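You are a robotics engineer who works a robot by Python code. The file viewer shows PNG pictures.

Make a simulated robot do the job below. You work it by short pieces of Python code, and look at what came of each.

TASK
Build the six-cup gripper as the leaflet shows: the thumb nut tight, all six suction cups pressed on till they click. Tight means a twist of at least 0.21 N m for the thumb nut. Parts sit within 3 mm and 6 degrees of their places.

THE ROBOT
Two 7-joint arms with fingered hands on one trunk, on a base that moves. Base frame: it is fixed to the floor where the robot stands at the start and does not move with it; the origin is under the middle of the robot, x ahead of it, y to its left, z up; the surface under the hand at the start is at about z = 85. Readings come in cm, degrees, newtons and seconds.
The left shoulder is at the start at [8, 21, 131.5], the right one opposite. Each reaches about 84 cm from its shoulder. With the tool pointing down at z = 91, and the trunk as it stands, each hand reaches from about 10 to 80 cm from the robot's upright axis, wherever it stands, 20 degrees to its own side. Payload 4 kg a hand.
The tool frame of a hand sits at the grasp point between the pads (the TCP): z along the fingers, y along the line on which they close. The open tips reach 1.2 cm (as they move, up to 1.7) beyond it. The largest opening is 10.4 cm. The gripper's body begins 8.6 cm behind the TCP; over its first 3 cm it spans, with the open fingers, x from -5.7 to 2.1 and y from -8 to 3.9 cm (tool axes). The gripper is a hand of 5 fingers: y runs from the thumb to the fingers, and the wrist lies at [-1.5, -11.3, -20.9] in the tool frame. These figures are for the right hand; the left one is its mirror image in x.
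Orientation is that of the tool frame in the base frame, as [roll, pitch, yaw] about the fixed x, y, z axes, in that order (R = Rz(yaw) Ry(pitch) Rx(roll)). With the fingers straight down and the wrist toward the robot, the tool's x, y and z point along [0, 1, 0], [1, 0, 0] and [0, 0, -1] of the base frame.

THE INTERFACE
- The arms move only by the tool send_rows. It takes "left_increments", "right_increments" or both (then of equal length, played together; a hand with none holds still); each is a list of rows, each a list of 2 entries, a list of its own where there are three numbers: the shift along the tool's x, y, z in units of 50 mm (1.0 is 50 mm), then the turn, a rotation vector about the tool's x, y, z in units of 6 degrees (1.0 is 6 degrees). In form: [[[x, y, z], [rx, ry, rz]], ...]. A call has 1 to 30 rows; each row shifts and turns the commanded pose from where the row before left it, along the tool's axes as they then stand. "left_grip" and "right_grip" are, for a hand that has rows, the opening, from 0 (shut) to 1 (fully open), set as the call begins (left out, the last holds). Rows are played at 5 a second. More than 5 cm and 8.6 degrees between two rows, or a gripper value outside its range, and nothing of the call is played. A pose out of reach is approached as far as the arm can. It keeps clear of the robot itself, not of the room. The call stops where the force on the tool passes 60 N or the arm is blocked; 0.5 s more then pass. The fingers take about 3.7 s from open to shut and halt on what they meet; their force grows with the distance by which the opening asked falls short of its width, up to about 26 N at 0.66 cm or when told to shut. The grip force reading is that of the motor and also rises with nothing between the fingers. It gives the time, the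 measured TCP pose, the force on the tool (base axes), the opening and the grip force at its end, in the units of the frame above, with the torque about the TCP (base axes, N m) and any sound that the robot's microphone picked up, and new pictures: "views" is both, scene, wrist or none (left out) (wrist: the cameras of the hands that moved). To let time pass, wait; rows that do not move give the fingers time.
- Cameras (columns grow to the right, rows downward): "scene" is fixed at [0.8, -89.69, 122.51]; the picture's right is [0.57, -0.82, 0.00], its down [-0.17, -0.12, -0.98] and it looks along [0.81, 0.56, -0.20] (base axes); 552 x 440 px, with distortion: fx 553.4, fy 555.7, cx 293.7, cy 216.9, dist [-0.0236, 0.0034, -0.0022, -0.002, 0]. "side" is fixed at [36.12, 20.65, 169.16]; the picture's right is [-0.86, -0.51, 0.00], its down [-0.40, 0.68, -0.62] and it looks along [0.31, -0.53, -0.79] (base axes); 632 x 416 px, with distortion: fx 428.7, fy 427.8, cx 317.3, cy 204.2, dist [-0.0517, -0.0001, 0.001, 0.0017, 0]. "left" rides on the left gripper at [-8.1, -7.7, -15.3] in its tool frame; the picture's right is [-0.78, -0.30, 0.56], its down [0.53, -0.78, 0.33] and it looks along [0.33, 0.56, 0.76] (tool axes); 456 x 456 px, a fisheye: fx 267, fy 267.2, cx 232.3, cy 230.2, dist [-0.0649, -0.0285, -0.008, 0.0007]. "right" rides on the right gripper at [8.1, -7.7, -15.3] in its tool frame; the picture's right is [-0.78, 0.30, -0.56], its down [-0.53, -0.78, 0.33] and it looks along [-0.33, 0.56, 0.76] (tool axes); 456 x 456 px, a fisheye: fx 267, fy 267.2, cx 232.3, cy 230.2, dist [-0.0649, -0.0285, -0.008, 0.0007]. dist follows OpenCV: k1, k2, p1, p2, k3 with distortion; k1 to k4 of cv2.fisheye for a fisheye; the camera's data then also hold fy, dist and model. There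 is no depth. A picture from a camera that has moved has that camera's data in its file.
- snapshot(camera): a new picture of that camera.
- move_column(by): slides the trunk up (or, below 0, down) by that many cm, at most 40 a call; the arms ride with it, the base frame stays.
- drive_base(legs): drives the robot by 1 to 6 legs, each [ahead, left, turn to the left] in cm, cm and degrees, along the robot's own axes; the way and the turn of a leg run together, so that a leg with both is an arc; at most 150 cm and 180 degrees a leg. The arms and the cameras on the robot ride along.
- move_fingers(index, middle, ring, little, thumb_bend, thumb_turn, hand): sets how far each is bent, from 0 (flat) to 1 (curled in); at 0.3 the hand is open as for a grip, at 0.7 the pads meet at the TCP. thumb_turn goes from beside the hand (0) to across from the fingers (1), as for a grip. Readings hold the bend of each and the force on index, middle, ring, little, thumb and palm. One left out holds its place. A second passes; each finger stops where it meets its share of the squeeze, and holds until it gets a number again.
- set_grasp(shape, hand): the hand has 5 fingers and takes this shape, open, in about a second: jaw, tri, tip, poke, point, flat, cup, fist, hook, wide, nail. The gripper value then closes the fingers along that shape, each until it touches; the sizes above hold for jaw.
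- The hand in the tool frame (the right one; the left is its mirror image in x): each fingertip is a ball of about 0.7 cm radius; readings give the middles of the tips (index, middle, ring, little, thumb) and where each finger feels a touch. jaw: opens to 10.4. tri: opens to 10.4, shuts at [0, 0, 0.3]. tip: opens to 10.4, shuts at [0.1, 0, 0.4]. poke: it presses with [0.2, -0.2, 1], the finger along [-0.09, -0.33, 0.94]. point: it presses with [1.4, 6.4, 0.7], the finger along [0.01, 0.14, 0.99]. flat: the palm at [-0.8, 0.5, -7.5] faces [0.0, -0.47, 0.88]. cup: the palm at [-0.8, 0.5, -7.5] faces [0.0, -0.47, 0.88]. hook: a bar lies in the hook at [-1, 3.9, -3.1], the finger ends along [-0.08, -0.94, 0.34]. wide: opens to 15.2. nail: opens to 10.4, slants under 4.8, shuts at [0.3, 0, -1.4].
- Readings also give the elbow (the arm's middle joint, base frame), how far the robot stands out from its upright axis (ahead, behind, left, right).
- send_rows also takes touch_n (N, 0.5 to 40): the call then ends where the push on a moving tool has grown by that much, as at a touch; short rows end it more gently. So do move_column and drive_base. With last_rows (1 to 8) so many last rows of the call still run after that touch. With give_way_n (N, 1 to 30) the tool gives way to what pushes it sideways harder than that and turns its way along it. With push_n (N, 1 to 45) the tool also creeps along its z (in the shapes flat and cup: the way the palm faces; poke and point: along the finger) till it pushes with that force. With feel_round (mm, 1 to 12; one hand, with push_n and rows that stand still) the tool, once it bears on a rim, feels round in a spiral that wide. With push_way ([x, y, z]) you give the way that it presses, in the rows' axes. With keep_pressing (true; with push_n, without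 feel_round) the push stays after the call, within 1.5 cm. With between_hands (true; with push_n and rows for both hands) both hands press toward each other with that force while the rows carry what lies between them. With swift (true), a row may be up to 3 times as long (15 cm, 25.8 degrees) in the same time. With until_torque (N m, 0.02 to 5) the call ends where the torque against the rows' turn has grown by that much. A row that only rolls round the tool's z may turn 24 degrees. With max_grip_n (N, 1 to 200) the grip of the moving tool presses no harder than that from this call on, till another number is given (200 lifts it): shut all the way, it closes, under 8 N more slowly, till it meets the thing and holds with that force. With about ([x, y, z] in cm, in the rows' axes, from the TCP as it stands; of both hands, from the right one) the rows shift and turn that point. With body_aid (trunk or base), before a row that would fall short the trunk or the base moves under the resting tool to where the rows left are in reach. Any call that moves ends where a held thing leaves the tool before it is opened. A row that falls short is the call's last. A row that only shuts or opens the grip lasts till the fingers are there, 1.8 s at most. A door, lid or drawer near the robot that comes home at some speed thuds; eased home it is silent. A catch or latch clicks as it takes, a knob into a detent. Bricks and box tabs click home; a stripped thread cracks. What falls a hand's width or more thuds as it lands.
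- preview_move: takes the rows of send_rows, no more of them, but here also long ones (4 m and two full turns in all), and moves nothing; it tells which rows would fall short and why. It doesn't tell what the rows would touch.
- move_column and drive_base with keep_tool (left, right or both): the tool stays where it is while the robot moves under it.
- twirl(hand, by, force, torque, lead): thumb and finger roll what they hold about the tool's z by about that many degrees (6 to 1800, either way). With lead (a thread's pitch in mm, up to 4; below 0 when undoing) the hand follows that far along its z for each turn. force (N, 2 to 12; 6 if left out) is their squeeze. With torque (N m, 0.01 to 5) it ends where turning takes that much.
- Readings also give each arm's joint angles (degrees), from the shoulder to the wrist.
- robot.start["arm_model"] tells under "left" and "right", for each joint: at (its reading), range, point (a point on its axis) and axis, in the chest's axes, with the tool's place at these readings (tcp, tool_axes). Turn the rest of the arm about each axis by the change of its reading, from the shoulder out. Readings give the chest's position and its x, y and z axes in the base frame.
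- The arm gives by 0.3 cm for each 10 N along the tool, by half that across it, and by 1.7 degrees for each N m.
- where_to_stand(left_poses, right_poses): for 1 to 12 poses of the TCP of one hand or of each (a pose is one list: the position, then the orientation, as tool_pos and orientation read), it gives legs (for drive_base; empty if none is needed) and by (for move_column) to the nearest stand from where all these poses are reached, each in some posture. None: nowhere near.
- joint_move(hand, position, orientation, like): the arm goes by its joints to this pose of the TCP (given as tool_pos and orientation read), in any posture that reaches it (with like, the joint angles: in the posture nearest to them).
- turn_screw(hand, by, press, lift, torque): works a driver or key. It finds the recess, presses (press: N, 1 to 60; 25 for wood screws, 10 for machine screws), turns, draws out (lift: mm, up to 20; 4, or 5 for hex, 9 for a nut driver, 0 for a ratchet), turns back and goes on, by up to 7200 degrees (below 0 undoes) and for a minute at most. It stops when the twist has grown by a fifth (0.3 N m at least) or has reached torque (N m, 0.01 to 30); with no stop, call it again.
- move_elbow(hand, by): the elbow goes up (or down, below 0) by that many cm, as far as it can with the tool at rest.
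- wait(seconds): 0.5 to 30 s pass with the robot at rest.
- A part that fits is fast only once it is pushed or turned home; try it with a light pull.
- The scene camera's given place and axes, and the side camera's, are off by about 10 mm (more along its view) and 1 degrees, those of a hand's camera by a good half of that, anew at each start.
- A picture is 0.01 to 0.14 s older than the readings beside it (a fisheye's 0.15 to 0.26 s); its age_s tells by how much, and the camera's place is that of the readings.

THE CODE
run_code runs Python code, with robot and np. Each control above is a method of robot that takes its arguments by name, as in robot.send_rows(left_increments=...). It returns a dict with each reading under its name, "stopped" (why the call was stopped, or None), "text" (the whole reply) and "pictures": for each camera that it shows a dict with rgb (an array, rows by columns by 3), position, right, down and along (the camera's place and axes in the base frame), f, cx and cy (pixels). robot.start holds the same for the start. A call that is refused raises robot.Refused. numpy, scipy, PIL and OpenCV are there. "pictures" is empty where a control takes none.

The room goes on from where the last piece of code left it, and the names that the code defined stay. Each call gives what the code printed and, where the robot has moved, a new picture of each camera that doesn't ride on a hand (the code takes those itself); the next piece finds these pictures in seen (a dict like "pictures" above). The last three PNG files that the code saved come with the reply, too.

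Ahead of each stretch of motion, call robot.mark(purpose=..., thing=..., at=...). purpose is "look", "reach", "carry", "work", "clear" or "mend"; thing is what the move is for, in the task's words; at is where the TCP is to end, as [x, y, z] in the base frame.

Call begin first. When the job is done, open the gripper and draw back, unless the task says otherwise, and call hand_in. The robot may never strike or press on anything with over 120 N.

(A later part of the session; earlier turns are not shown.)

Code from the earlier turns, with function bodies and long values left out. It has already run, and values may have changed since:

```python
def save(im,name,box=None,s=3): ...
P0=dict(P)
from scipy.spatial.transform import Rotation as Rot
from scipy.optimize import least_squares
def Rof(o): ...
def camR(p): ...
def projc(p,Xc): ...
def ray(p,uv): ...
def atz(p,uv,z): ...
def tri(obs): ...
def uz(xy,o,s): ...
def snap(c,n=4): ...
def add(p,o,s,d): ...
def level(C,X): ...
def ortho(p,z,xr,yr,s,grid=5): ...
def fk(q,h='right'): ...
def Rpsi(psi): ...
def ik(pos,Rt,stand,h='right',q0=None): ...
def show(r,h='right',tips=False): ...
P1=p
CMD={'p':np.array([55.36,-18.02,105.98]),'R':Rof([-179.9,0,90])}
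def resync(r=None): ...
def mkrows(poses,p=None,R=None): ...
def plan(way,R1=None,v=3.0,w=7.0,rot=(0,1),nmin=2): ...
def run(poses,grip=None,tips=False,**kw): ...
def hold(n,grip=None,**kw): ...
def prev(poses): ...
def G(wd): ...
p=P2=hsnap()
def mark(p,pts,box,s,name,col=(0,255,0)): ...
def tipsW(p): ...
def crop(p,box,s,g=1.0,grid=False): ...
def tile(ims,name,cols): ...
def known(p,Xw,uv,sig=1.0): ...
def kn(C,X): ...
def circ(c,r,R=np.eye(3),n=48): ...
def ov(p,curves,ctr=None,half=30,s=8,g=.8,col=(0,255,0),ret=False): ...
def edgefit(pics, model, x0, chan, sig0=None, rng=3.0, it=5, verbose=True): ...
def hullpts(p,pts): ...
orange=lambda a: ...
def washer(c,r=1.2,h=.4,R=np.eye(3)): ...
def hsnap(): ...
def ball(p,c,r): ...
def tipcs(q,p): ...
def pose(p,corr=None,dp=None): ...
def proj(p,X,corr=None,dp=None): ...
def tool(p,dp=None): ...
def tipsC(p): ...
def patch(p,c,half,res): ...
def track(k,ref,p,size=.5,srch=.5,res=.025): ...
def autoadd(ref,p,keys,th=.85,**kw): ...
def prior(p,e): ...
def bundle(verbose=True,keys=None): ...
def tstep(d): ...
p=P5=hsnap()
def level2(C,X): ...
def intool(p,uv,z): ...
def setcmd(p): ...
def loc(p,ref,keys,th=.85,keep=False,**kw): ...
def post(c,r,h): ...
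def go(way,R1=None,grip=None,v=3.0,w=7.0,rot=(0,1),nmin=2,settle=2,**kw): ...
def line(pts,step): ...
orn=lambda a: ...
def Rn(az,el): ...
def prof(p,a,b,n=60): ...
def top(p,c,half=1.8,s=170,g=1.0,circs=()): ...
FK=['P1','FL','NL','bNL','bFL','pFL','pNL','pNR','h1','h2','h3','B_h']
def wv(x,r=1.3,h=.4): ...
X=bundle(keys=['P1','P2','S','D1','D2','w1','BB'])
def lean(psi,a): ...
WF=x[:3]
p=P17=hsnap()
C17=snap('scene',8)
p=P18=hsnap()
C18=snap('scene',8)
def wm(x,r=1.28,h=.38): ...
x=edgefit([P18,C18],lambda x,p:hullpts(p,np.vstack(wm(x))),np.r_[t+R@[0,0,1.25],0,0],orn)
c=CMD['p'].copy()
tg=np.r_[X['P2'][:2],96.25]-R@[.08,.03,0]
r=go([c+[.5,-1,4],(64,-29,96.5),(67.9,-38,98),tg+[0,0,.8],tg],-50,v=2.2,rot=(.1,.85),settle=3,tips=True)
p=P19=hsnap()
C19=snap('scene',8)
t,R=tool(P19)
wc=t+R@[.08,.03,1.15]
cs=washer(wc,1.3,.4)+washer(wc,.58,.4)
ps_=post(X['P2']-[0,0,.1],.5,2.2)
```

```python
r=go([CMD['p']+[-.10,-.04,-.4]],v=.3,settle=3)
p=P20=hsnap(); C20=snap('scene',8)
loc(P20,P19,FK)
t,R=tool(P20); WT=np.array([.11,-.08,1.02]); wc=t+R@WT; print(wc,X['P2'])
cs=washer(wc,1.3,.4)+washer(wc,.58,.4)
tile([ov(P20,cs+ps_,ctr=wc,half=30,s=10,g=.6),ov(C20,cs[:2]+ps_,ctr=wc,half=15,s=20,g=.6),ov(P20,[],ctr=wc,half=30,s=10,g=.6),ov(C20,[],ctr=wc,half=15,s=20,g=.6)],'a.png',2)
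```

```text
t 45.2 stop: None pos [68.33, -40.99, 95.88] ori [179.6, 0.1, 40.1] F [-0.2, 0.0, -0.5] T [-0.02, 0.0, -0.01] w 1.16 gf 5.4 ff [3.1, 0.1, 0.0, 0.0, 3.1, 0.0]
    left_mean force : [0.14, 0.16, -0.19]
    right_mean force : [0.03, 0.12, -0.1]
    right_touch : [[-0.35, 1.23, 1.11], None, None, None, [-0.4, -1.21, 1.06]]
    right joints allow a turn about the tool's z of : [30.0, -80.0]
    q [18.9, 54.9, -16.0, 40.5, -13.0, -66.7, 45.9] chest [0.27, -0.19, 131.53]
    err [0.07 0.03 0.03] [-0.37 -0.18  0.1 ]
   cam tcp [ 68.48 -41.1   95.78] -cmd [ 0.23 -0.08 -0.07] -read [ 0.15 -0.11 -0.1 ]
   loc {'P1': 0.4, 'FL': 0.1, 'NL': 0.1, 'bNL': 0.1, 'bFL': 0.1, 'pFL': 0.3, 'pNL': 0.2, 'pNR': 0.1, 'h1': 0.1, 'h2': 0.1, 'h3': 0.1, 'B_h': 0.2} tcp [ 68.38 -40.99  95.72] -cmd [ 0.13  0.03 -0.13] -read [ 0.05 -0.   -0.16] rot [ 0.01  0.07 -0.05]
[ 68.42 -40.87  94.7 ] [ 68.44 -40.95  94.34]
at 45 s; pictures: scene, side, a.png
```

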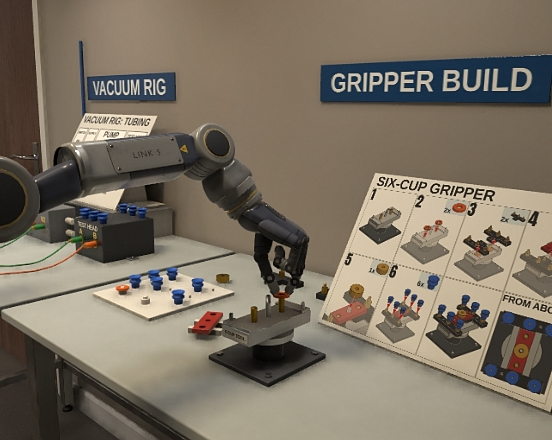

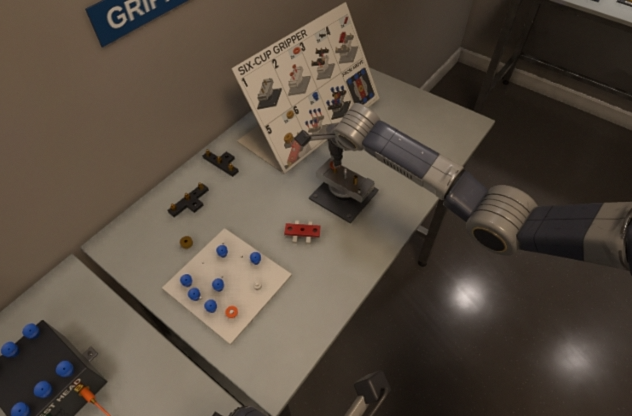

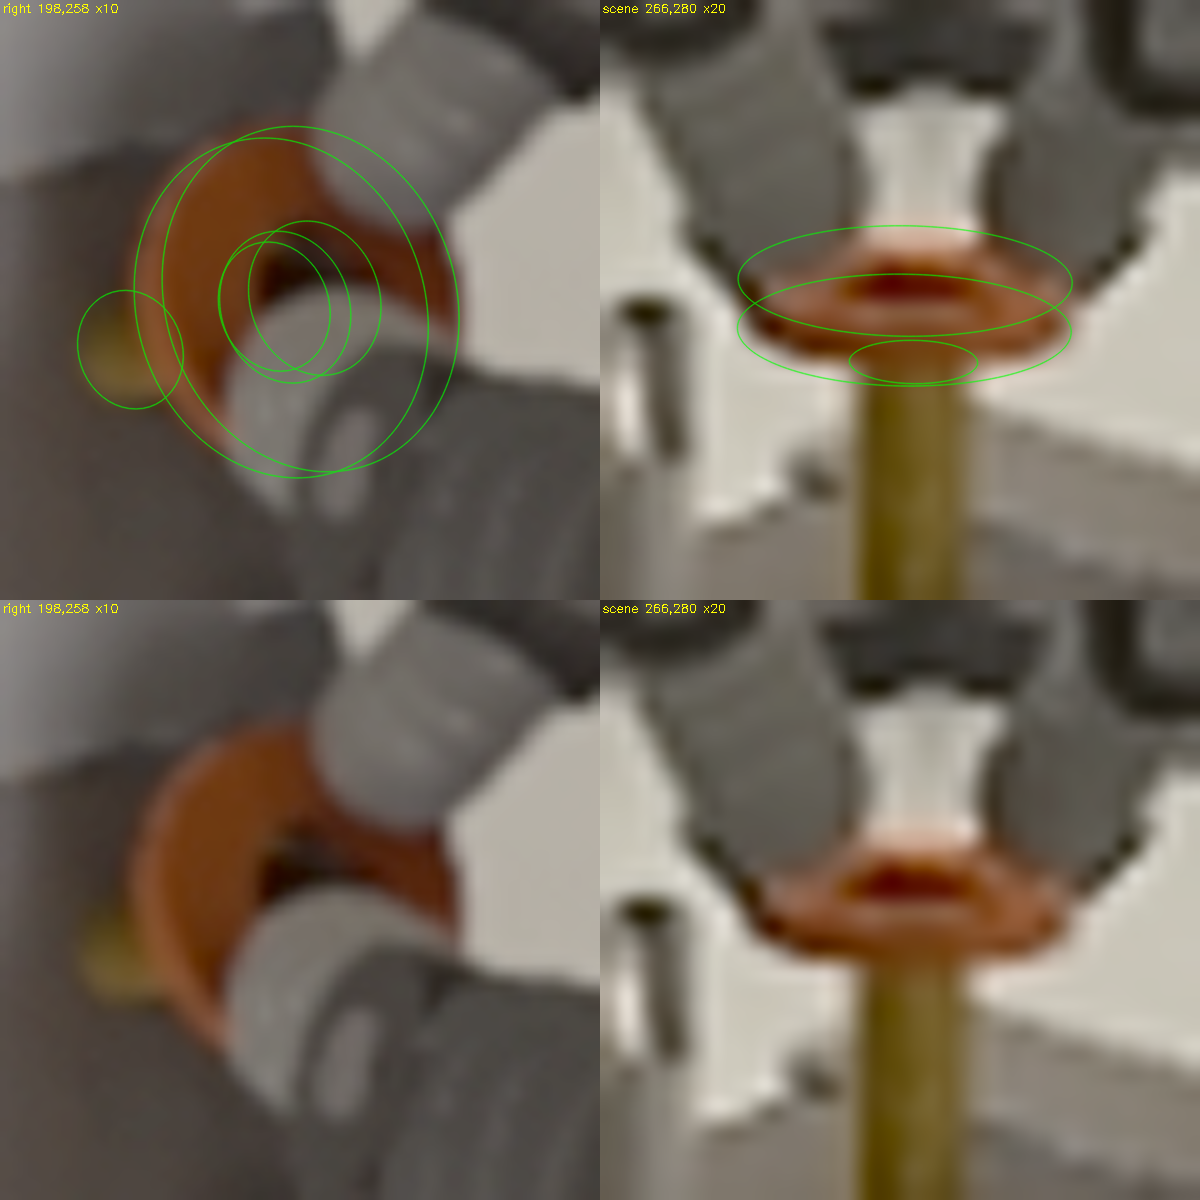

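```python
c=CMD['p']+[0,-.05,0]
ps=[(c,CMD['R'])]+[(c-[0,0,.1*i],CMD['R']) for i in range(1,9)]
r=run(ps+[ps[-1]]*2,touch_n=2.2,tips=True)
p=P21=hsnap(); C21=snap('scene',8)
loc(P21,P19,FK)
t,R=tool(P21); wc=t+R@WT; print(wc,X['P2'])
cs=washer(wc,1.3,.4)
tile([ov(P21,cs,ctr=wc,half=30,s=10,g=.6),ov(C21,[],ctr=wc,half=15,s=20,g=.6)],'a.png',2)
```

```text
t 47.6 stop: None pos [68.36, -41.08, 95.22] ori [179.6, 0.1, 40.1] F [1.1, 1.1, -0.4] T [0.01, 0.02, 0.02] w 1.15 gf 6.1 ff [3.4, 0.1, 0.1, 0.0, 3.5, 0.1]
[[0.11, 1.13, 0.41], [-0.73, -0.3, -5.88], [-2.47, -0.52, -6.41], [-3.65, -0.6, -6.96], [-0.04, -1.03, 0.17]] [0.67, 1.0, 1.0, 1.0, 0.66, 1.0]
    left_mean force : [-0.06, -0.54, -0.41]
    right_mean force : [0.05, 0.46, 1.08]
    right_touch : [[-0.22, 1.19, 1.02], None, None, None, [-0.37, -1.15, 1.09]]
    right joints allow a turn about the tool's z of : [30.0, -80.0]
    q [18.9, 54.8, -16.0, 39.2, -13.2, -65.3, 46.3] chest [0.27, -0.18, 131.53]
    err [ 0.1  -0.01  0.17] [-0.37 -0.18  0.1 ]
   cam tcp [ 68.45 -41.25  94.96] -cmd [ 0.2  -0.18 -0.09] -read [ 0.09 -0.17 -0.26]
   loc {'P1': 0.5, 'FL': 0.2, 'NL': 0.2, 'bNL': 0.2, 'bFL': 0.0, 'pFL': 0.3, 'pNL': 0.0, 'pNR': 0.3, 'h1': 0.2, 'h2': 0.0, 'h3': 0.1, 'B_h': 0.0} tcp [ 68.43 -41.09  94.95] -cmd [ 0.18 -0.02 -0.1 ] -read [ 0.07 -0.01 -0.27] rot [ 0.05  0.05 -0.07]
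[ 68.47 -40.97  93.93] [ 68.44 -40.95  94.34]
at 48 s; pictures: scene, side, a.png
```

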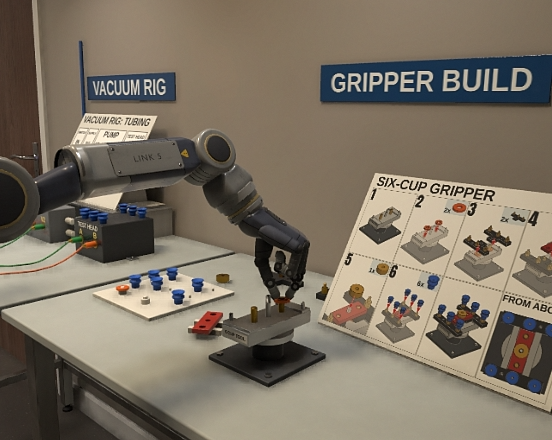

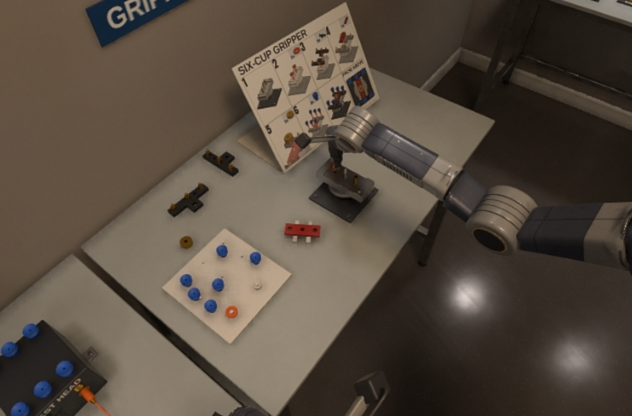

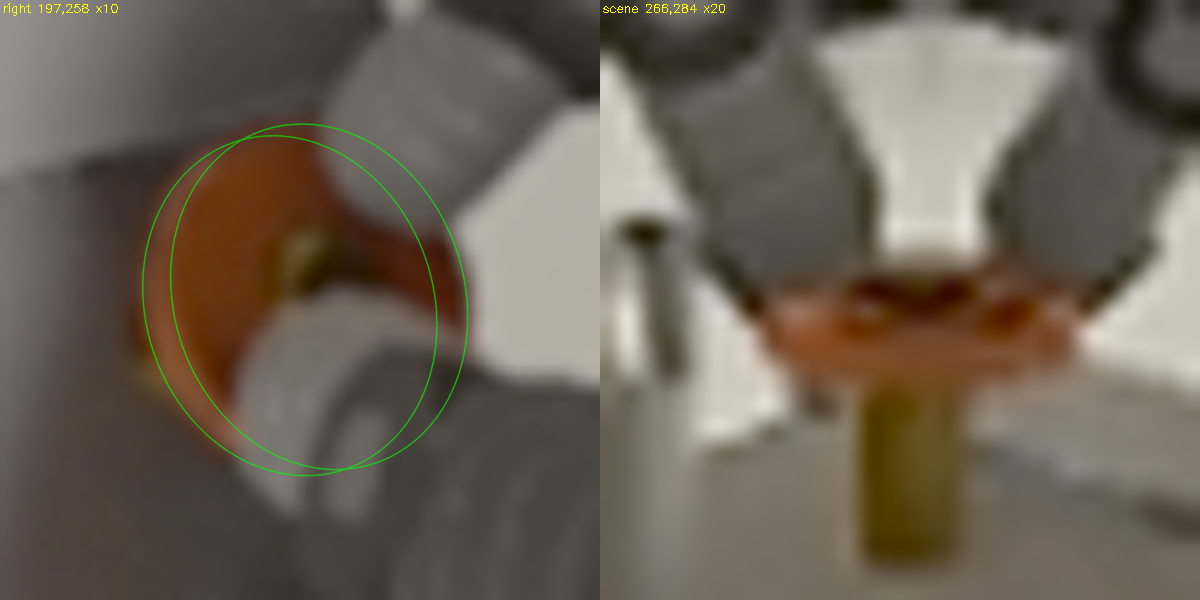

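```python
robot.mark(purpose='clear',thing='first washer',at=[68.4,-41.0,95.0])
r=hold(4,grip=G(3.8))
p=P22=hsnap(); C22=snap('scene',8)
loc(P22,P19,FK)
wc=np.r_[X['P2'][:2],92.2]; cs=washer(wc,1.3,.4)
tile([ov(P22,cs,ctr=wc,half=50,s=6,g=.6),ov(C22,cs,ctr=wc,half=25,s=12,g=.6)],'a.png',2)
```

```text
t 49.4 stop: None pos [68.36, -41.1, 95.22] ori [179.6, 0.1, 40.1] F [0.1, 0.3, 0.2] T [0.01, 0.01, -0.02] w 3.73 gf 0.0 ff [0.1, 0.1, 0.1, 0.1, 0.0, 0.1]
    left_mean force : [-0.01, -0.15, 0.06]
    right_mean force : [-0.23, 0.18, 0.34]
    right joints allow a turn about the tool's z of : [30.0, -80.0]
    q [18.9, 54.8, -16.0, 39.2, -13.2, -65.3, 46.3] chest [0.27, -0.19, 131.53]
    err [ 0.1  -0.03  0.17] [-0.37 -0.18  0.1 ]
   cam tcp [ 68.45 -41.27  94.95] -cmd [ 0.2 -0.2 -0.1] -read [ 0.09 -0.17 -0.27]
   loc {'P1': 0.3, 'FL': 0.1, 'NL': 0.2, 'bNL': 0.1, 'bFL': 0.2, 'pFL': 0.4, 'pNL': 0.4, 'pNR': 0.2, 'h1': 0.0, 'h2': 0.1, 'h3': 0.0, 'B_h': 0.1} tcp [ 68.45 -41.11  94.95] -cmd [ 0.19 -0.04 -0.1 ] -read [ 0.09 -0.01 -0.27] rot [-0.02  0.04 -0.06]
at 49 s; pictures: scene, side, a.png
```

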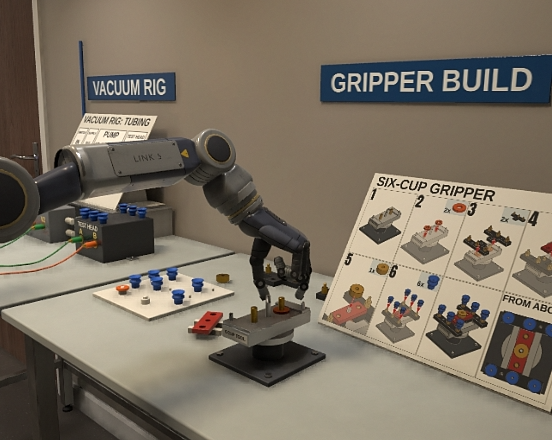

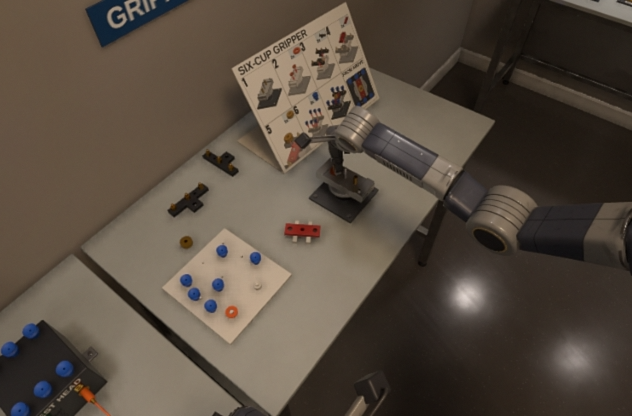

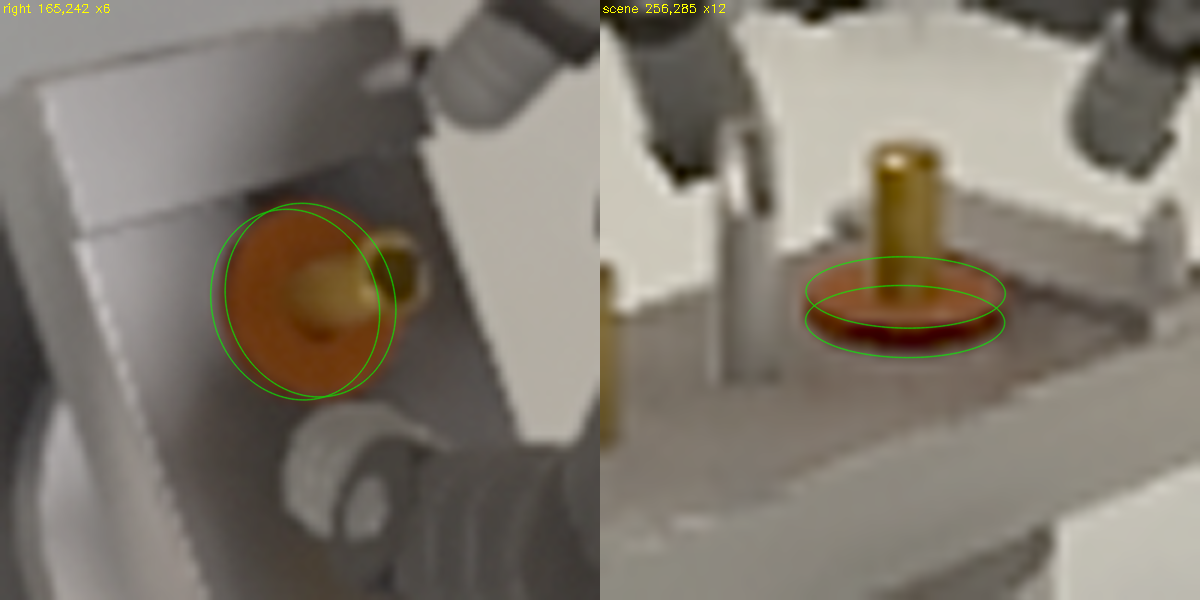

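```python
setcmd(P22)
LF={'bl':tri([(P0['side'],uz((415,1218),(225,0),7)),(P0['scene'],uz((37,808),(310,160),5)),(P5,uz((78,101),(100,170),5))]),
    'tl':tri([(P0['side'],uz((46,481),(225,0),7)),(P0['scene'],uz((326,65),(310,160),5)),(P1,uz((787,297),(0,0),2))]),
    'foot':tri([(P0['side'],uz((88,988),(225,0),7)),(P5,uz((230,170),(0,0),2))])}
print(LF); print('back edge',[atz(P0['side'],uz(u,(150,135),6),85.05) for u in((0,333),(420,5))],'neighbour corner',atz(P0['left'],(351,324),85.05))
T3=[('w1',(70,0,87.3),Rpsi(-25)),('P1-50',(62.5,-40.3,97),Rpsi(-50)),('A',(98.2,-21.1,86.1),Rpsi(-10)),('A80',(96.1,-18.4,86.1),Rpsi(80)),('B',(99.2,-35.5,86.1),lean(-7,8)),('P1_84',(62.5,-40.3,99),lean(84,8)),('pl116',(68.3,-25.2,86.8),Rpsi(116)),('S-96',(65.5,-40.6,98),Rpsi(-96)),('nut',(90.3,-8.6,86.3),Rpsi(0)),('c1',(82.8,-.6,87.3),Rpsi(-10)),('n-50',(60.4,-35.6,99),Rpsi(-50)),('n-7',(60.4,-35.6,99),Rpsi(-7))]
for st in [(20,-12,20,131.5),(20,-12,20,126),(21,-15,20,128),(23,-15,20,131.5),(22,-14,15,126)]:
    out=[]
    for n,p_,R in T3:
        best=max([ik(p_,R,st,q0=q0) for q0 in (None,np.array([60,55,-90,80,80,-70,-30.]))],key=lambda z:z[2]-100*z[1]); q,e,m,el=best; out.append('%s %.1f/%d/%d'%(n,e,m,el[2]))
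    print(st,' | '.join(out))
```

```text
{'bl': array([ 82.47, -38.87,  85.37]), 'tl': array([ 97.12, -41.73, 111.48]), 'foot': array([100.93, -42.52,  85.43])}
back edge [array([110.08, -16.38,  85.05]), array([107.02, -42.02,  85.05])] neighbour corner [41.62 15.38 85.05]
(20, -12, 20, 131.5) w1 0.0/35/104 | P1-50 0.0/22/102 | A 0.0/17/112 | A80 5.0/0/119 | B 0.0/11/114 | P1_84 0.0/1/104 | pl116 0.0/36/114 | S-96 0.0/41/115 | nut 0.0/41/108 | c1 0.0/47/106 | n-50 0.0/15/102 | n-7 0.0/13/103
(20, -12, 20, 126) w1 0.0/31/100 | P1-50 0.0/16/129 | A 0.0/31/106 | A80 3.5/0/115 | B 0.0/26/107 | P1_84 0.0/2/103 | pl116 0.0/35/112 | S-96 0.0/38/112 | nut 0.0/50/107 | c1 0.0/43/101 | n-50 0.0/10/130 | n-7 0.0/7/96
(21, -15, 20, 128) w1 0.0/32/102 | P1-50 0.0/16/128 | A 0.0/29/108 | A80 3.2/0/116 | B 0.0/28/108 | P1_84 0.0/3/102 | pl116 0.0/37/112 | S-96 0.0/37/115 | nut 0.0/46/105 | c1 0.0/45/104 | n-50 0.0/11/130 | n-7 0.0/5/99
(23, -15, 20, 131.5) w1 0.0/33/104 | P1-50 0.0/16/103 | A 0.0/31/109 | A80 2.7/0/118 | B 0.0/31/109 | P1_84 0.0/0/136 | pl116 0.0/35/113 | S-96 0.0/35/114 | nut 0.0/46/109 | c1 0.0/44/106 | n-50 0.0/11/104 | n-7 0.0/7/105
(22, -14, 15, 126) w1 0.0/32/101 | P1-50 0.0/15/127 | A 0.0/30/106 | A80 3.1/0/115 | B 0.0/30/106 | P1_84 0.0/4/105 | pl116 0.0/36/111 | S-96 0.0/37/115 | nut 0.0/47/104 | c1 0.0/40/102 | n-50 0.0/10/130 | n-7 0.0/5/131
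at 49 s; pictures: none, as the robot has not moved
```

```python
robot.mark(purpose='clear',thing='first washer',at=[68.8,-27,98])
c=CMD['p'].copy()
r=go([c+[0,.5,2.2],(68.8,-27,98)],-38,v=3.2,rot=(.3,1),settle=0)
robot.mark(purpose='reach',thing='second washer',at=[70.0,0.0,87.4])
r=robot.drive_base(legs=[[19.2,-18.7,20]],keep_tool='right'); show(r); print(r['text'])
```

```text
t 51.4 stop: None pos [68.64, -26.89, 98.2] ori [179.8, 0.4, 51.7] F [0.2, -0.2, 0.4] T [-0.02, 0.0, -0.03] w 3.73 gf 0.0 ff [0.0, 0.0, 0.1, 0.1, 0.0, 0.1]
    right joints allow a turn about the tool's z of : [50.0, -90.0]
    q [9.0, 51.2, -20.2, 52.9, -10.8, -75.5, 46.2] chest [0.42, 0.0, 131.42]
    err [-0.16  0.11  0.2 ] [-0.44  0.09 -0.3 ]
t 57.6 stop: None pos [68.81, -26.47, 98.34] ori [180.0, -0.1, 52.0] F [-0.1, 0.4, 1.3] T [0.0, -0.01, 0.0] w 3.73 gf 0.1 ff [0.0, 0.1, 0.1, 0.1, 0.1, 0.0]
    q [16.1, 4.3, -23.4, 118.4, -32.4, -102.6, 52.8] chest [22.5, -14.55, 131.56]
time: 57.6
left_tool_pos: [58.48, 18.36, 110.58]
left_orientation: [-179.8, 0.0, 110.1]
left_contact_force: [0.1, 0.6, -0.2]
left_wrist_torque: [-0.04, 0.01, 0.0]
left_width: 10.36
left_grasp_force: 0.1
left_shape: jaw
left_bend: [0.3, 0.3, 0.3, 0.3, 0.3, 0.97]
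left_finger forces: [0.1, 0.1, 0.0, 0.1, 0.2, 0.1]
left_fingertips: [[-0.63, 5.75, 0.3], [1.05, 5.92, 0.41], [2.81, 5.97, 0.03], [4.29, 5.71, -1.91], [-0.06, -5.8, 0.05]]
left_joint angles: [-3.7, 29.3, 1.7, 121.4, -2.2, -113.7, 0.4]
left_elbow: [35.01, 11.37, 104.5]
right_tool_pos: [68.81, -26.47, 98.34]
right_orientation: [180.0, -0.1, 52.0]
right_contact_force: [-0.1, 0.4, 1.3]
right_wrist_torque: [0.0, -0.01, 0.0]
right_width: 3.73
right_grasp_force: 0.1
right_shape: tip
right_bend: [0.54, 0.93, 0.95, 0.96, 0.56, 1.0]
right_finger forces: [0.0, 0.1, 0.1, 0.1, 0.1, 0.0]
right_fingertips: [[-0.06, 2.66, 0.33], [-0.92, -0.41, -4.64], [-2.51, -0.71, -5.49], [-3.77, -0.87, -6.23], [-0.03, -2.7, 0.35]]
right_joint angles: [16.1, 4.3, -23.4, 118.4, -32.4, -102.6, 52.8]
right_elbow: [37.49, -32.27, 101.79]
trunk travel left (down, up): [-69.1, 14.9]
robot x, y, heading: [22.31, -14.67, 20.3]
stands out: [53.0, 27.0, 27.8, 32.4]
chest position: [22.5, -14.55, 131.56]
chest axes: [[0.9393, 0.3432, -0.0022], [-0.3432, 0.9393, 0.0001], [0.0021, 0.0006, 1.0]]
at 58 s; pictures: scene, side
```

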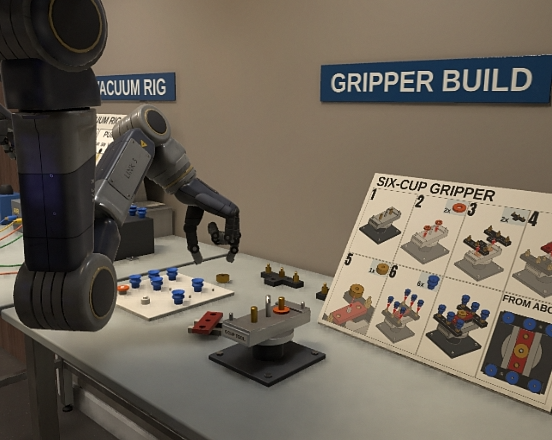

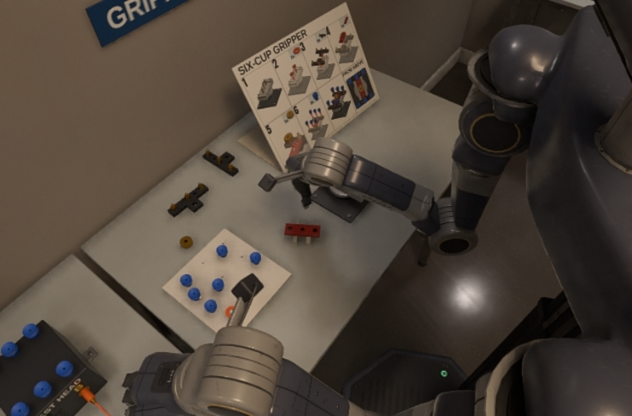

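```python
resync(); CMD['p']=CMD['p']+[.06,-.02,-.14]
Rt=Rpsi(-20); W1=np.r_[X['w1'][:2],86.92]
tg=W1-Rt@[.03,.03,0.5]; hv=tg+[0,0,2.3]
ps=plan([(69.4,-10,93),hv+[0,-1.2,.8],hv],Rt,v=3.2,rot=(0,.8)); prev(ps)
r=run(ps+[ps[-1]]*2,grip=G(3.7),tips=True)
p=P23=hsnap(); C23=snap('scene',8)
BK=['BA','BB','BD','c1','c2','c3','c4','w1','nut']
loc(P23,P2,BK,th=.8)
x=edgefit([P23],lambda x,p:hullpts(p,np.vstack(washer(np.r_[x[:2],86.95],x[2],.3))),np.r_[W1[:2],1.3],orn)
t,R=tool(P23); print('in tool',R.T@(np.r_[x[:2],86.92]-t))
mark(p,{**X,**tipsC(p)},(40,40,380,400),3,'a.png')
```

```text
every row is in reach
right fingertips at the last pose, as now bent (base frame): [[72.5, -0.8, 89.4], [69.3, -0.6, 94.5], [68.5, -2.0, 95.3], [68.0, -3.1, 95.9], [67.5, 1.0, 89.4]]
t 61.3 stop: None pos [70.08, 0.04, 89.87] ori [179.8, -0.1, 70.1] F [-0.2, -0.5, -0.9] T [0.01, 0.01, 0.01] w 3.57 gf 0.0 ff [0.0, 0.0, 0.0, 0.0, 0.1, 0.1]
[[-0.06, 2.66, 0.33], [-0.92, -0.41, -4.64], [-2.51, -0.71, -5.49], [-3.77, -0.87, -6.23], [-0.03, -2.7, 0.35]] [0.55, 0.93, 0.95, 0.96, 0.56, 1.0]
    left_mean force : [-0.14, -0.14, -0.04]
    right_mean force : [-0.02, 0.06, 0.1]
    right joints allow a turn about the tool's z of : [100.0, -210.0]
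    q [-15.0, 28.5, -34.0, 74.7, -21.7, -95.6, 83.2] chest [22.52, -14.44, 131.68]
    err [0.08 0.02 0.15] [ 0.03 -0.22  0.1 ]
   cam tcp [70.1  -0.04 89.71] -cmd [ 0.1  -0.06 -0.01] -read [ 0.02 -0.08 -0.16]
   loc {'BA': 0.5, 'BB': 0.2, 'BD': 0.6, 'c1': 0.2, 'c2': 0.4, 'c3': 0.4, 'w1': 0.2, 'nut': 0.1} tcp [70.02  0.12 89.67] -cmd [ 0.01  0.1  -0.05] -read [-0.06  0.08 -0.2 ] rot [ 0.16 -0.1  -0.08]
fit [70.03  0.05  1.24] med res px 0.1
in tool [-0.07  0.03  2.75]
at 61 s; pictures: scene, side, a.png
```

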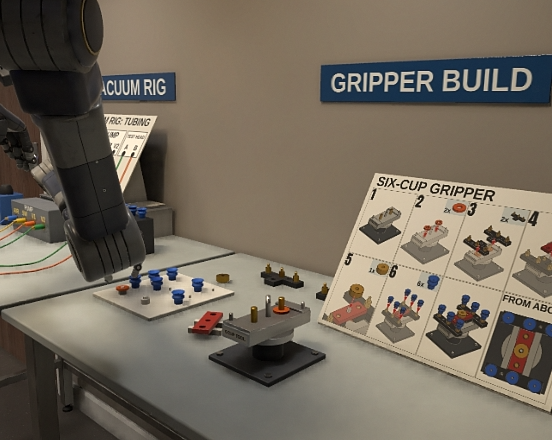

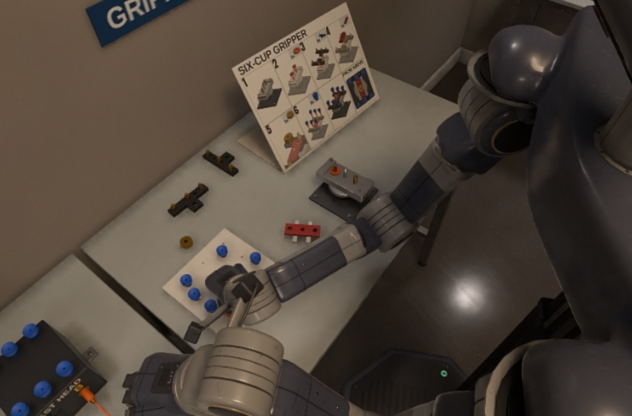

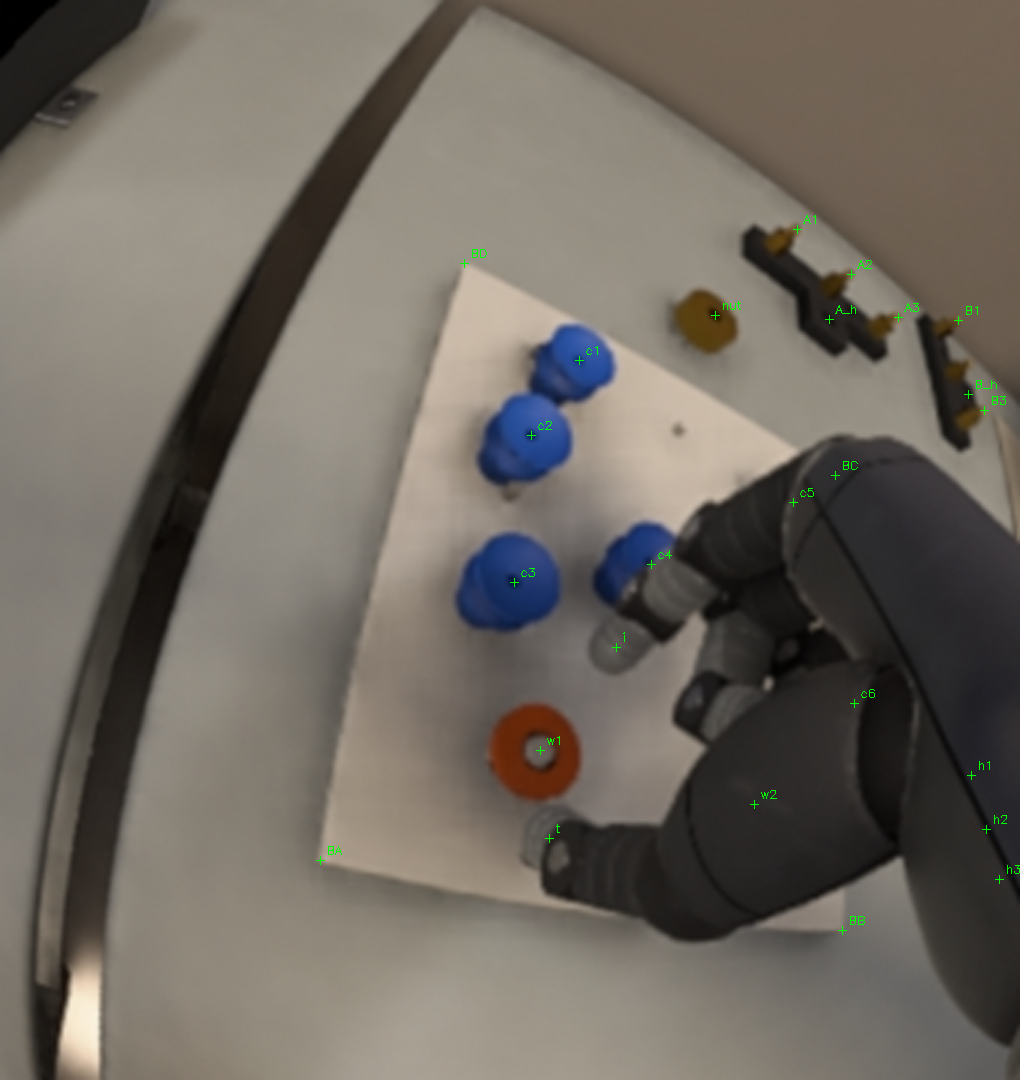

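```python
setcmd(P23)
tg=np.array([70.035,.045,86.98])-Rt@[.04,.03,0.5]
r=go([tg],v=1.2,settle=0)
r=hold(6,grip=0,max_grip_n=10,tips=True)
p=P24=hsnap(); C24=snap('scene',8)
loc(P24,P2,BK,th=.8)
t,R=tool(P24); wc=np.array([70.035,.045,86.98]); print(R.T@(wc-t))
cs=washer(wc,1.3,.38)
tile([ov(P24,cs+tipcs(P24,P24),ctr=wc,half=50,s=6,g=.6),ov(C24,cs,ctr=wc,half=15,s=20,g=.6)],'a.png',2)
```

```text
t 62.1 stop: None pos [69.97, 0.01, 87.52] ori [179.8, 0.0, 70.1] F [-0.2, 0.1, 0.5] T [0.0, 0.03, 0.02] w 3.57 gf 0.0 ff [0.1, 0.0, 0.0, 0.1, 0.0, 0.0]
    right joints allow a turn about the tool's z of : [90.0, -200.0]
    q [-15.3, 27.4, -34.1, 71.6, -22.1, -92.2, 85.2] chest [22.52, -14.44, 131.68]
    err [-0.02 -0.01  0.04] [-0.07 -0.19  0.1 ]
t 64.4 stop: None pos [70.03, -0.02, 87.64] ori [179.9, -0.1, 70.1] F [1.6, -0.5, 2.2] T [0.01, 0.05, 0.03] w 1.81 gf 10.6 ff [10.2, 0.0, 0.0, 0.0, 8.5, 0.0]
[[0.01, 1.47, 0.38], [-0.76, -0.35, -5.89], [-2.46, -0.6, -6.5], [-3.75, -0.71, -7.1], [0.0, -1.77, 0.37]] [0.63, 1.0, 1.0, 1.0, 0.62, 1.0]
    left_mean force : [0.29, 0.06, 0.29]
    right_mean force : [0.94, -0.38, 0.91]
    right_touch : [[0.12, 1.09, 0.41], None, None, None, [-0.03, -1.38, 0.5]]
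    right joints allow a turn about the tool's z of : [90.0, -200.0]
    q [-15.2, 27.5, -34.0, 71.7, -22.1, -92.3, 85.1] chest [22.53, -14.45, 131.68]
    err [ 0.04 -0.04  0.16] [ 0.06 -0.13  0.1 ]
   cam tcp [70.15  0.01 87.65] -cmd [ 0.15 -0.01  0.17] -read [0.12 0.03 0.01]
   loc {'BA': 1.0, 'BB': 0.4, 'BD': 0.7, 'c1': 0.2, 'c2': 0.5, 'c3': 0.3, 'w1': 0.2, 'nut': 0.1} tcp [70.04  0.03 87.43] -cmd [ 0.04  0.01 -0.05] -read [ 0.01  0.05 -0.21] rot [ 0.22 -0.14 -0.11]
[ 0.01 -0.01  0.45]
at 64 s; pictures: scene, side, a.png
```

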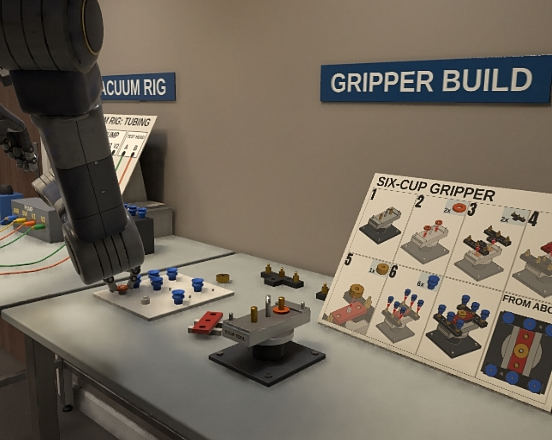

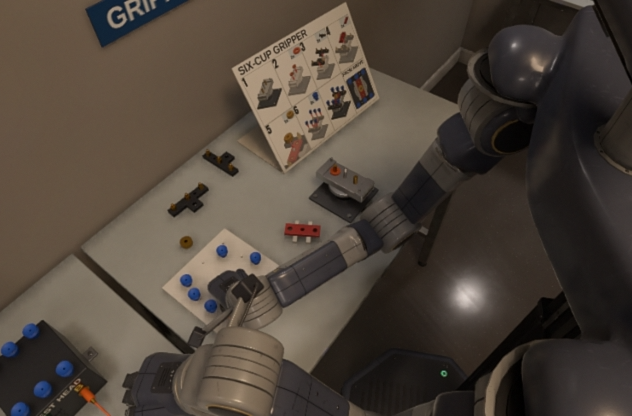

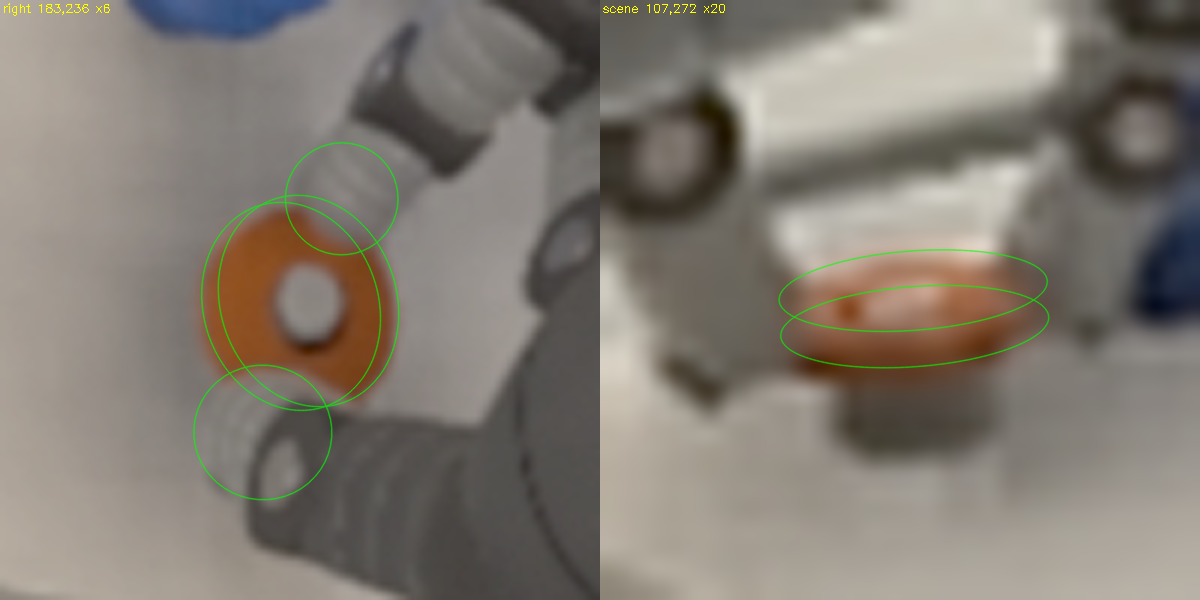

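```python
robot.mark(purpose='carry',thing='second washer',at=[62.5,-40.3,93.8])
c=CMD['p'].copy(); Rt=Rpsi(-65); WT=np.array([.05,-.15,.55]); tg=np.r_[X['P1'][:2],95.25]-Rt@WT
c1=tstep([0,.07,-.5])
ps=[(c1,CMD['R'])]; sv=dict(CMD); CMD['p']=c1
ps+=plan([c1+[0,-.1,1.6],(68,-13,93.5),(63.6,-32,98.3),tg+[0,0.6,1.3],tg],Rt,v=3.2,rot=(.25,.9)); CMD.update(sv); prev(ps)
r=run(ps+[ps[-1]]*3,tips=True)
p=P25=hsnap(); C25=snap('scene',8); S25=snap('side',8)
FK=['P1','FL','NL','bNL','bFL','pFL','pFR','pNL','pNR','h1','h2','h3','B_h']
loc(P25,P5,FK,keep=True)
t,R=tool(P25); wc=t+R@WT; print(wc,X['P1'])
cs=washer(wc,1.3,.38)+washer(wc,.58,.38); ps_=post(X['P1']-[0,0,.1],.5,2.15)
tile([ov(P25,cs+ps_,ctr=wc,half=30,s=10,g=.6),ov(C25,cs[:2]+ps_,ctr=wc,half=15,s=20,g=.6),ov(P25,[],ctr=wc,half=100,s=3,g=.6),ov(C25,[],ctr=wc,half=15,s=20,g=.6)],'a.png',2)
```

```text
every row is in reach
right fingertips at the last pose, as now bent (base frame): [[63.1, -41.9, 95.5], [61.6, -40.6, 101.7], [59.9, -41.0, 102.3], [58.8, -41.4, 102.8], [61.7, -38.9, 95.6]]
t 69.9 stop: None pos [62.49, -40.66, 95.76] ori [-180.0, -0.1, 25.2] F [-0.9, 1.0, 0.2] T [-0.01, 0.01, 0.01] w 1.17 gf 9.9 ff [7.6, 0.0, 0.0, 0.0, 8.2, 0.0]
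[[0.09, 1.25, 0.37], [-0.86, -0.19, -5.98], [-2.49, -0.38, -6.6], [-3.68, -0.54, -7.02], [0.04, -1.53, 0.19]] [0.65, 1.0, 1.0, 1.0, 0.64, 1.0]
    left_mean force : [0.04, -0.24, -0.15]
    right_mean force : [-0.32, 0.01, -0.07]
    right_touch : [[0.16, 0.7, 0.47], None, None, None, [-0.35, -1.65, 1.03]]
    right joints allow a turn about the tool's z of : [20.0, -110.0]
    q [25.8, -10.3, -6.4, 125.1, -34.3, -95.8, 55.8] chest [22.45, -14.41, 131.57]
    err [ 0.02 -0.2  -0.04] [ 0.04 -0.09  0.2 ]
   cam tcp [ 62.61 -40.66  95.71] -cmd [ 0.14 -0.21 -0.09] -read [ 0.12 -0.   -0.05]
   loc {'FL': 0.4, 'NL': 0.2, 'bNL': 0.4, 'bFL': 0.0, 'pFR': 0.3, 'h1': 0.1, 'h3': 0.2, 'B_h': 0.1} tcp [ 62.42 -40.51  95.65] -cmd [-0.06 -0.05 -0.15] -read [-0.07  0.15 -0.11] rot [ 0.03  0.06 -0.1 ]
[ 62.4  -40.35  95.1 ] [ 62.46 -40.3   94.35]
at 70 s; pictures: scene, side, a.png
```

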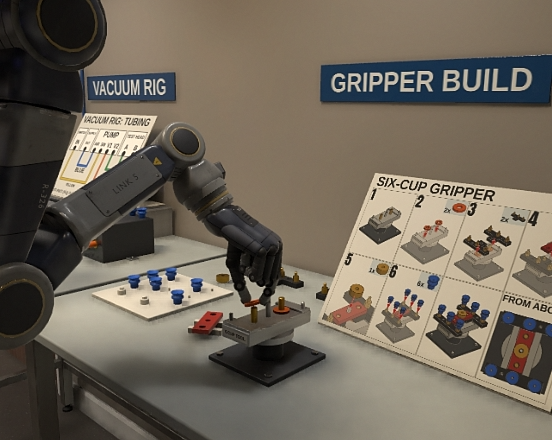

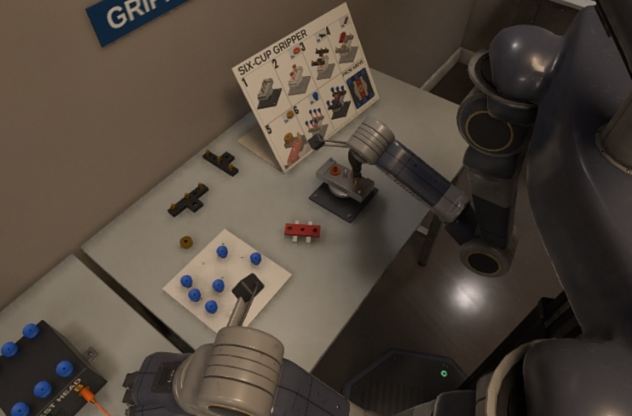

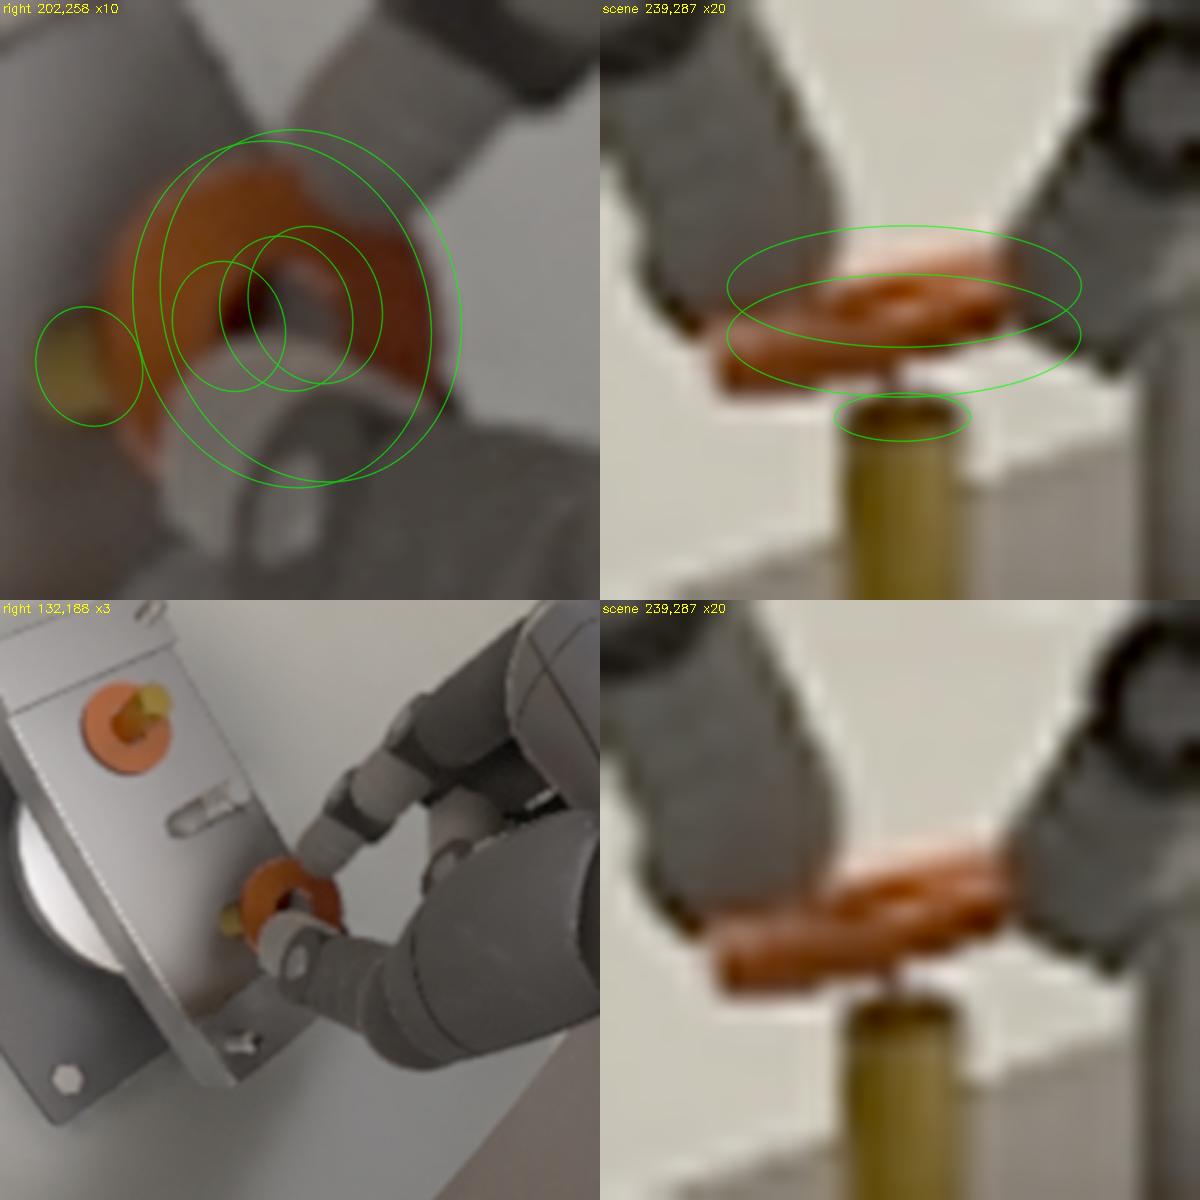

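```python
D360=np.c_[np.cos(np.arange(180)*np.pi/90),np.sin(np.arange(180)*np.pi/90)]
def sdist(p,pts,uv):
    u=proj(p,pts); return (np.array(uv)@D360.T-(u@D360.T).max(0)).max(1)
hp=[uz(u,(202,258),10) for u in[(255,163),(200,175),(150,205),(117,250),(102,310),(104,380),(122,435),(150,470),(415,245),(437,300),(443,350),(436,395)]]
sp=[uz(u,(239,287),20) for u in[(108,335),(122,395),(180,396),(280,374),(350,352),(412,325),(400,252),(340,257),(270,272)]]
t,R=tool(P25)
def f(x):
    pts=np.vstack(wm(x,1.3,.38)); return np.r_[sdist(P25,pts,hp)/.4,sdist(C25,pts,sp)/.4]
s=least_squares(f,np.r_[wc,0,0]); x=s.x; print(x,s.fun,np.sqrt(np.diag(np.linalg.inv(s.jac.T@s.jac))))
print('tool',R.T@(x[:3]-t),R.T@[x[3],x[4],0])
Rw=Rot.from_rotvec(np.radians([x[3],x[4],0])).as_matrix()
for tc in([0.16,0.7,0.47],[-0.35,-1.65,1.03]):
    q=Rw.T@(t+R@tc-x[:3]); print(np.hypot(*q[:2]),q[2])
cs=wm(x,1.3,.38)+wm(x,.58,.38)
tile([ov(P25,cs,ctr=wc,half=25,s=12,g=.6),ov(C25,cs[:3],ctr=wc,half=15,s=20,g=.6),ov(P25,[],ctr=wc,half=25,s=12,g=.6),ov(S25,cs[:2],ctr=wc,half=15,s=20,g=.6)],'a.png',2)
```

```text
[ 62.34 -40.09  94.95 -17.06  -0.4 ] [-0.04  0.01  0.35 -0.26 -1.81 -1.8  -0.61 -0.33 -1.57 -1.59 -1.01 -0.6  -1.   -0.59 -0.14 -0.48 -0.74 -1.11 -0.37 -0.19 -0.3 ] [0.01 0.02 0.02 1.35 1.23]
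tool [ 0.11 -0.41  0.7 ] [-15.61  -6.89  -0.03]
1.1374606648183254 -0.06860996548419769
1.3577211585111977 -0.03807440490287306
at 70 s; pictures: a.png
```

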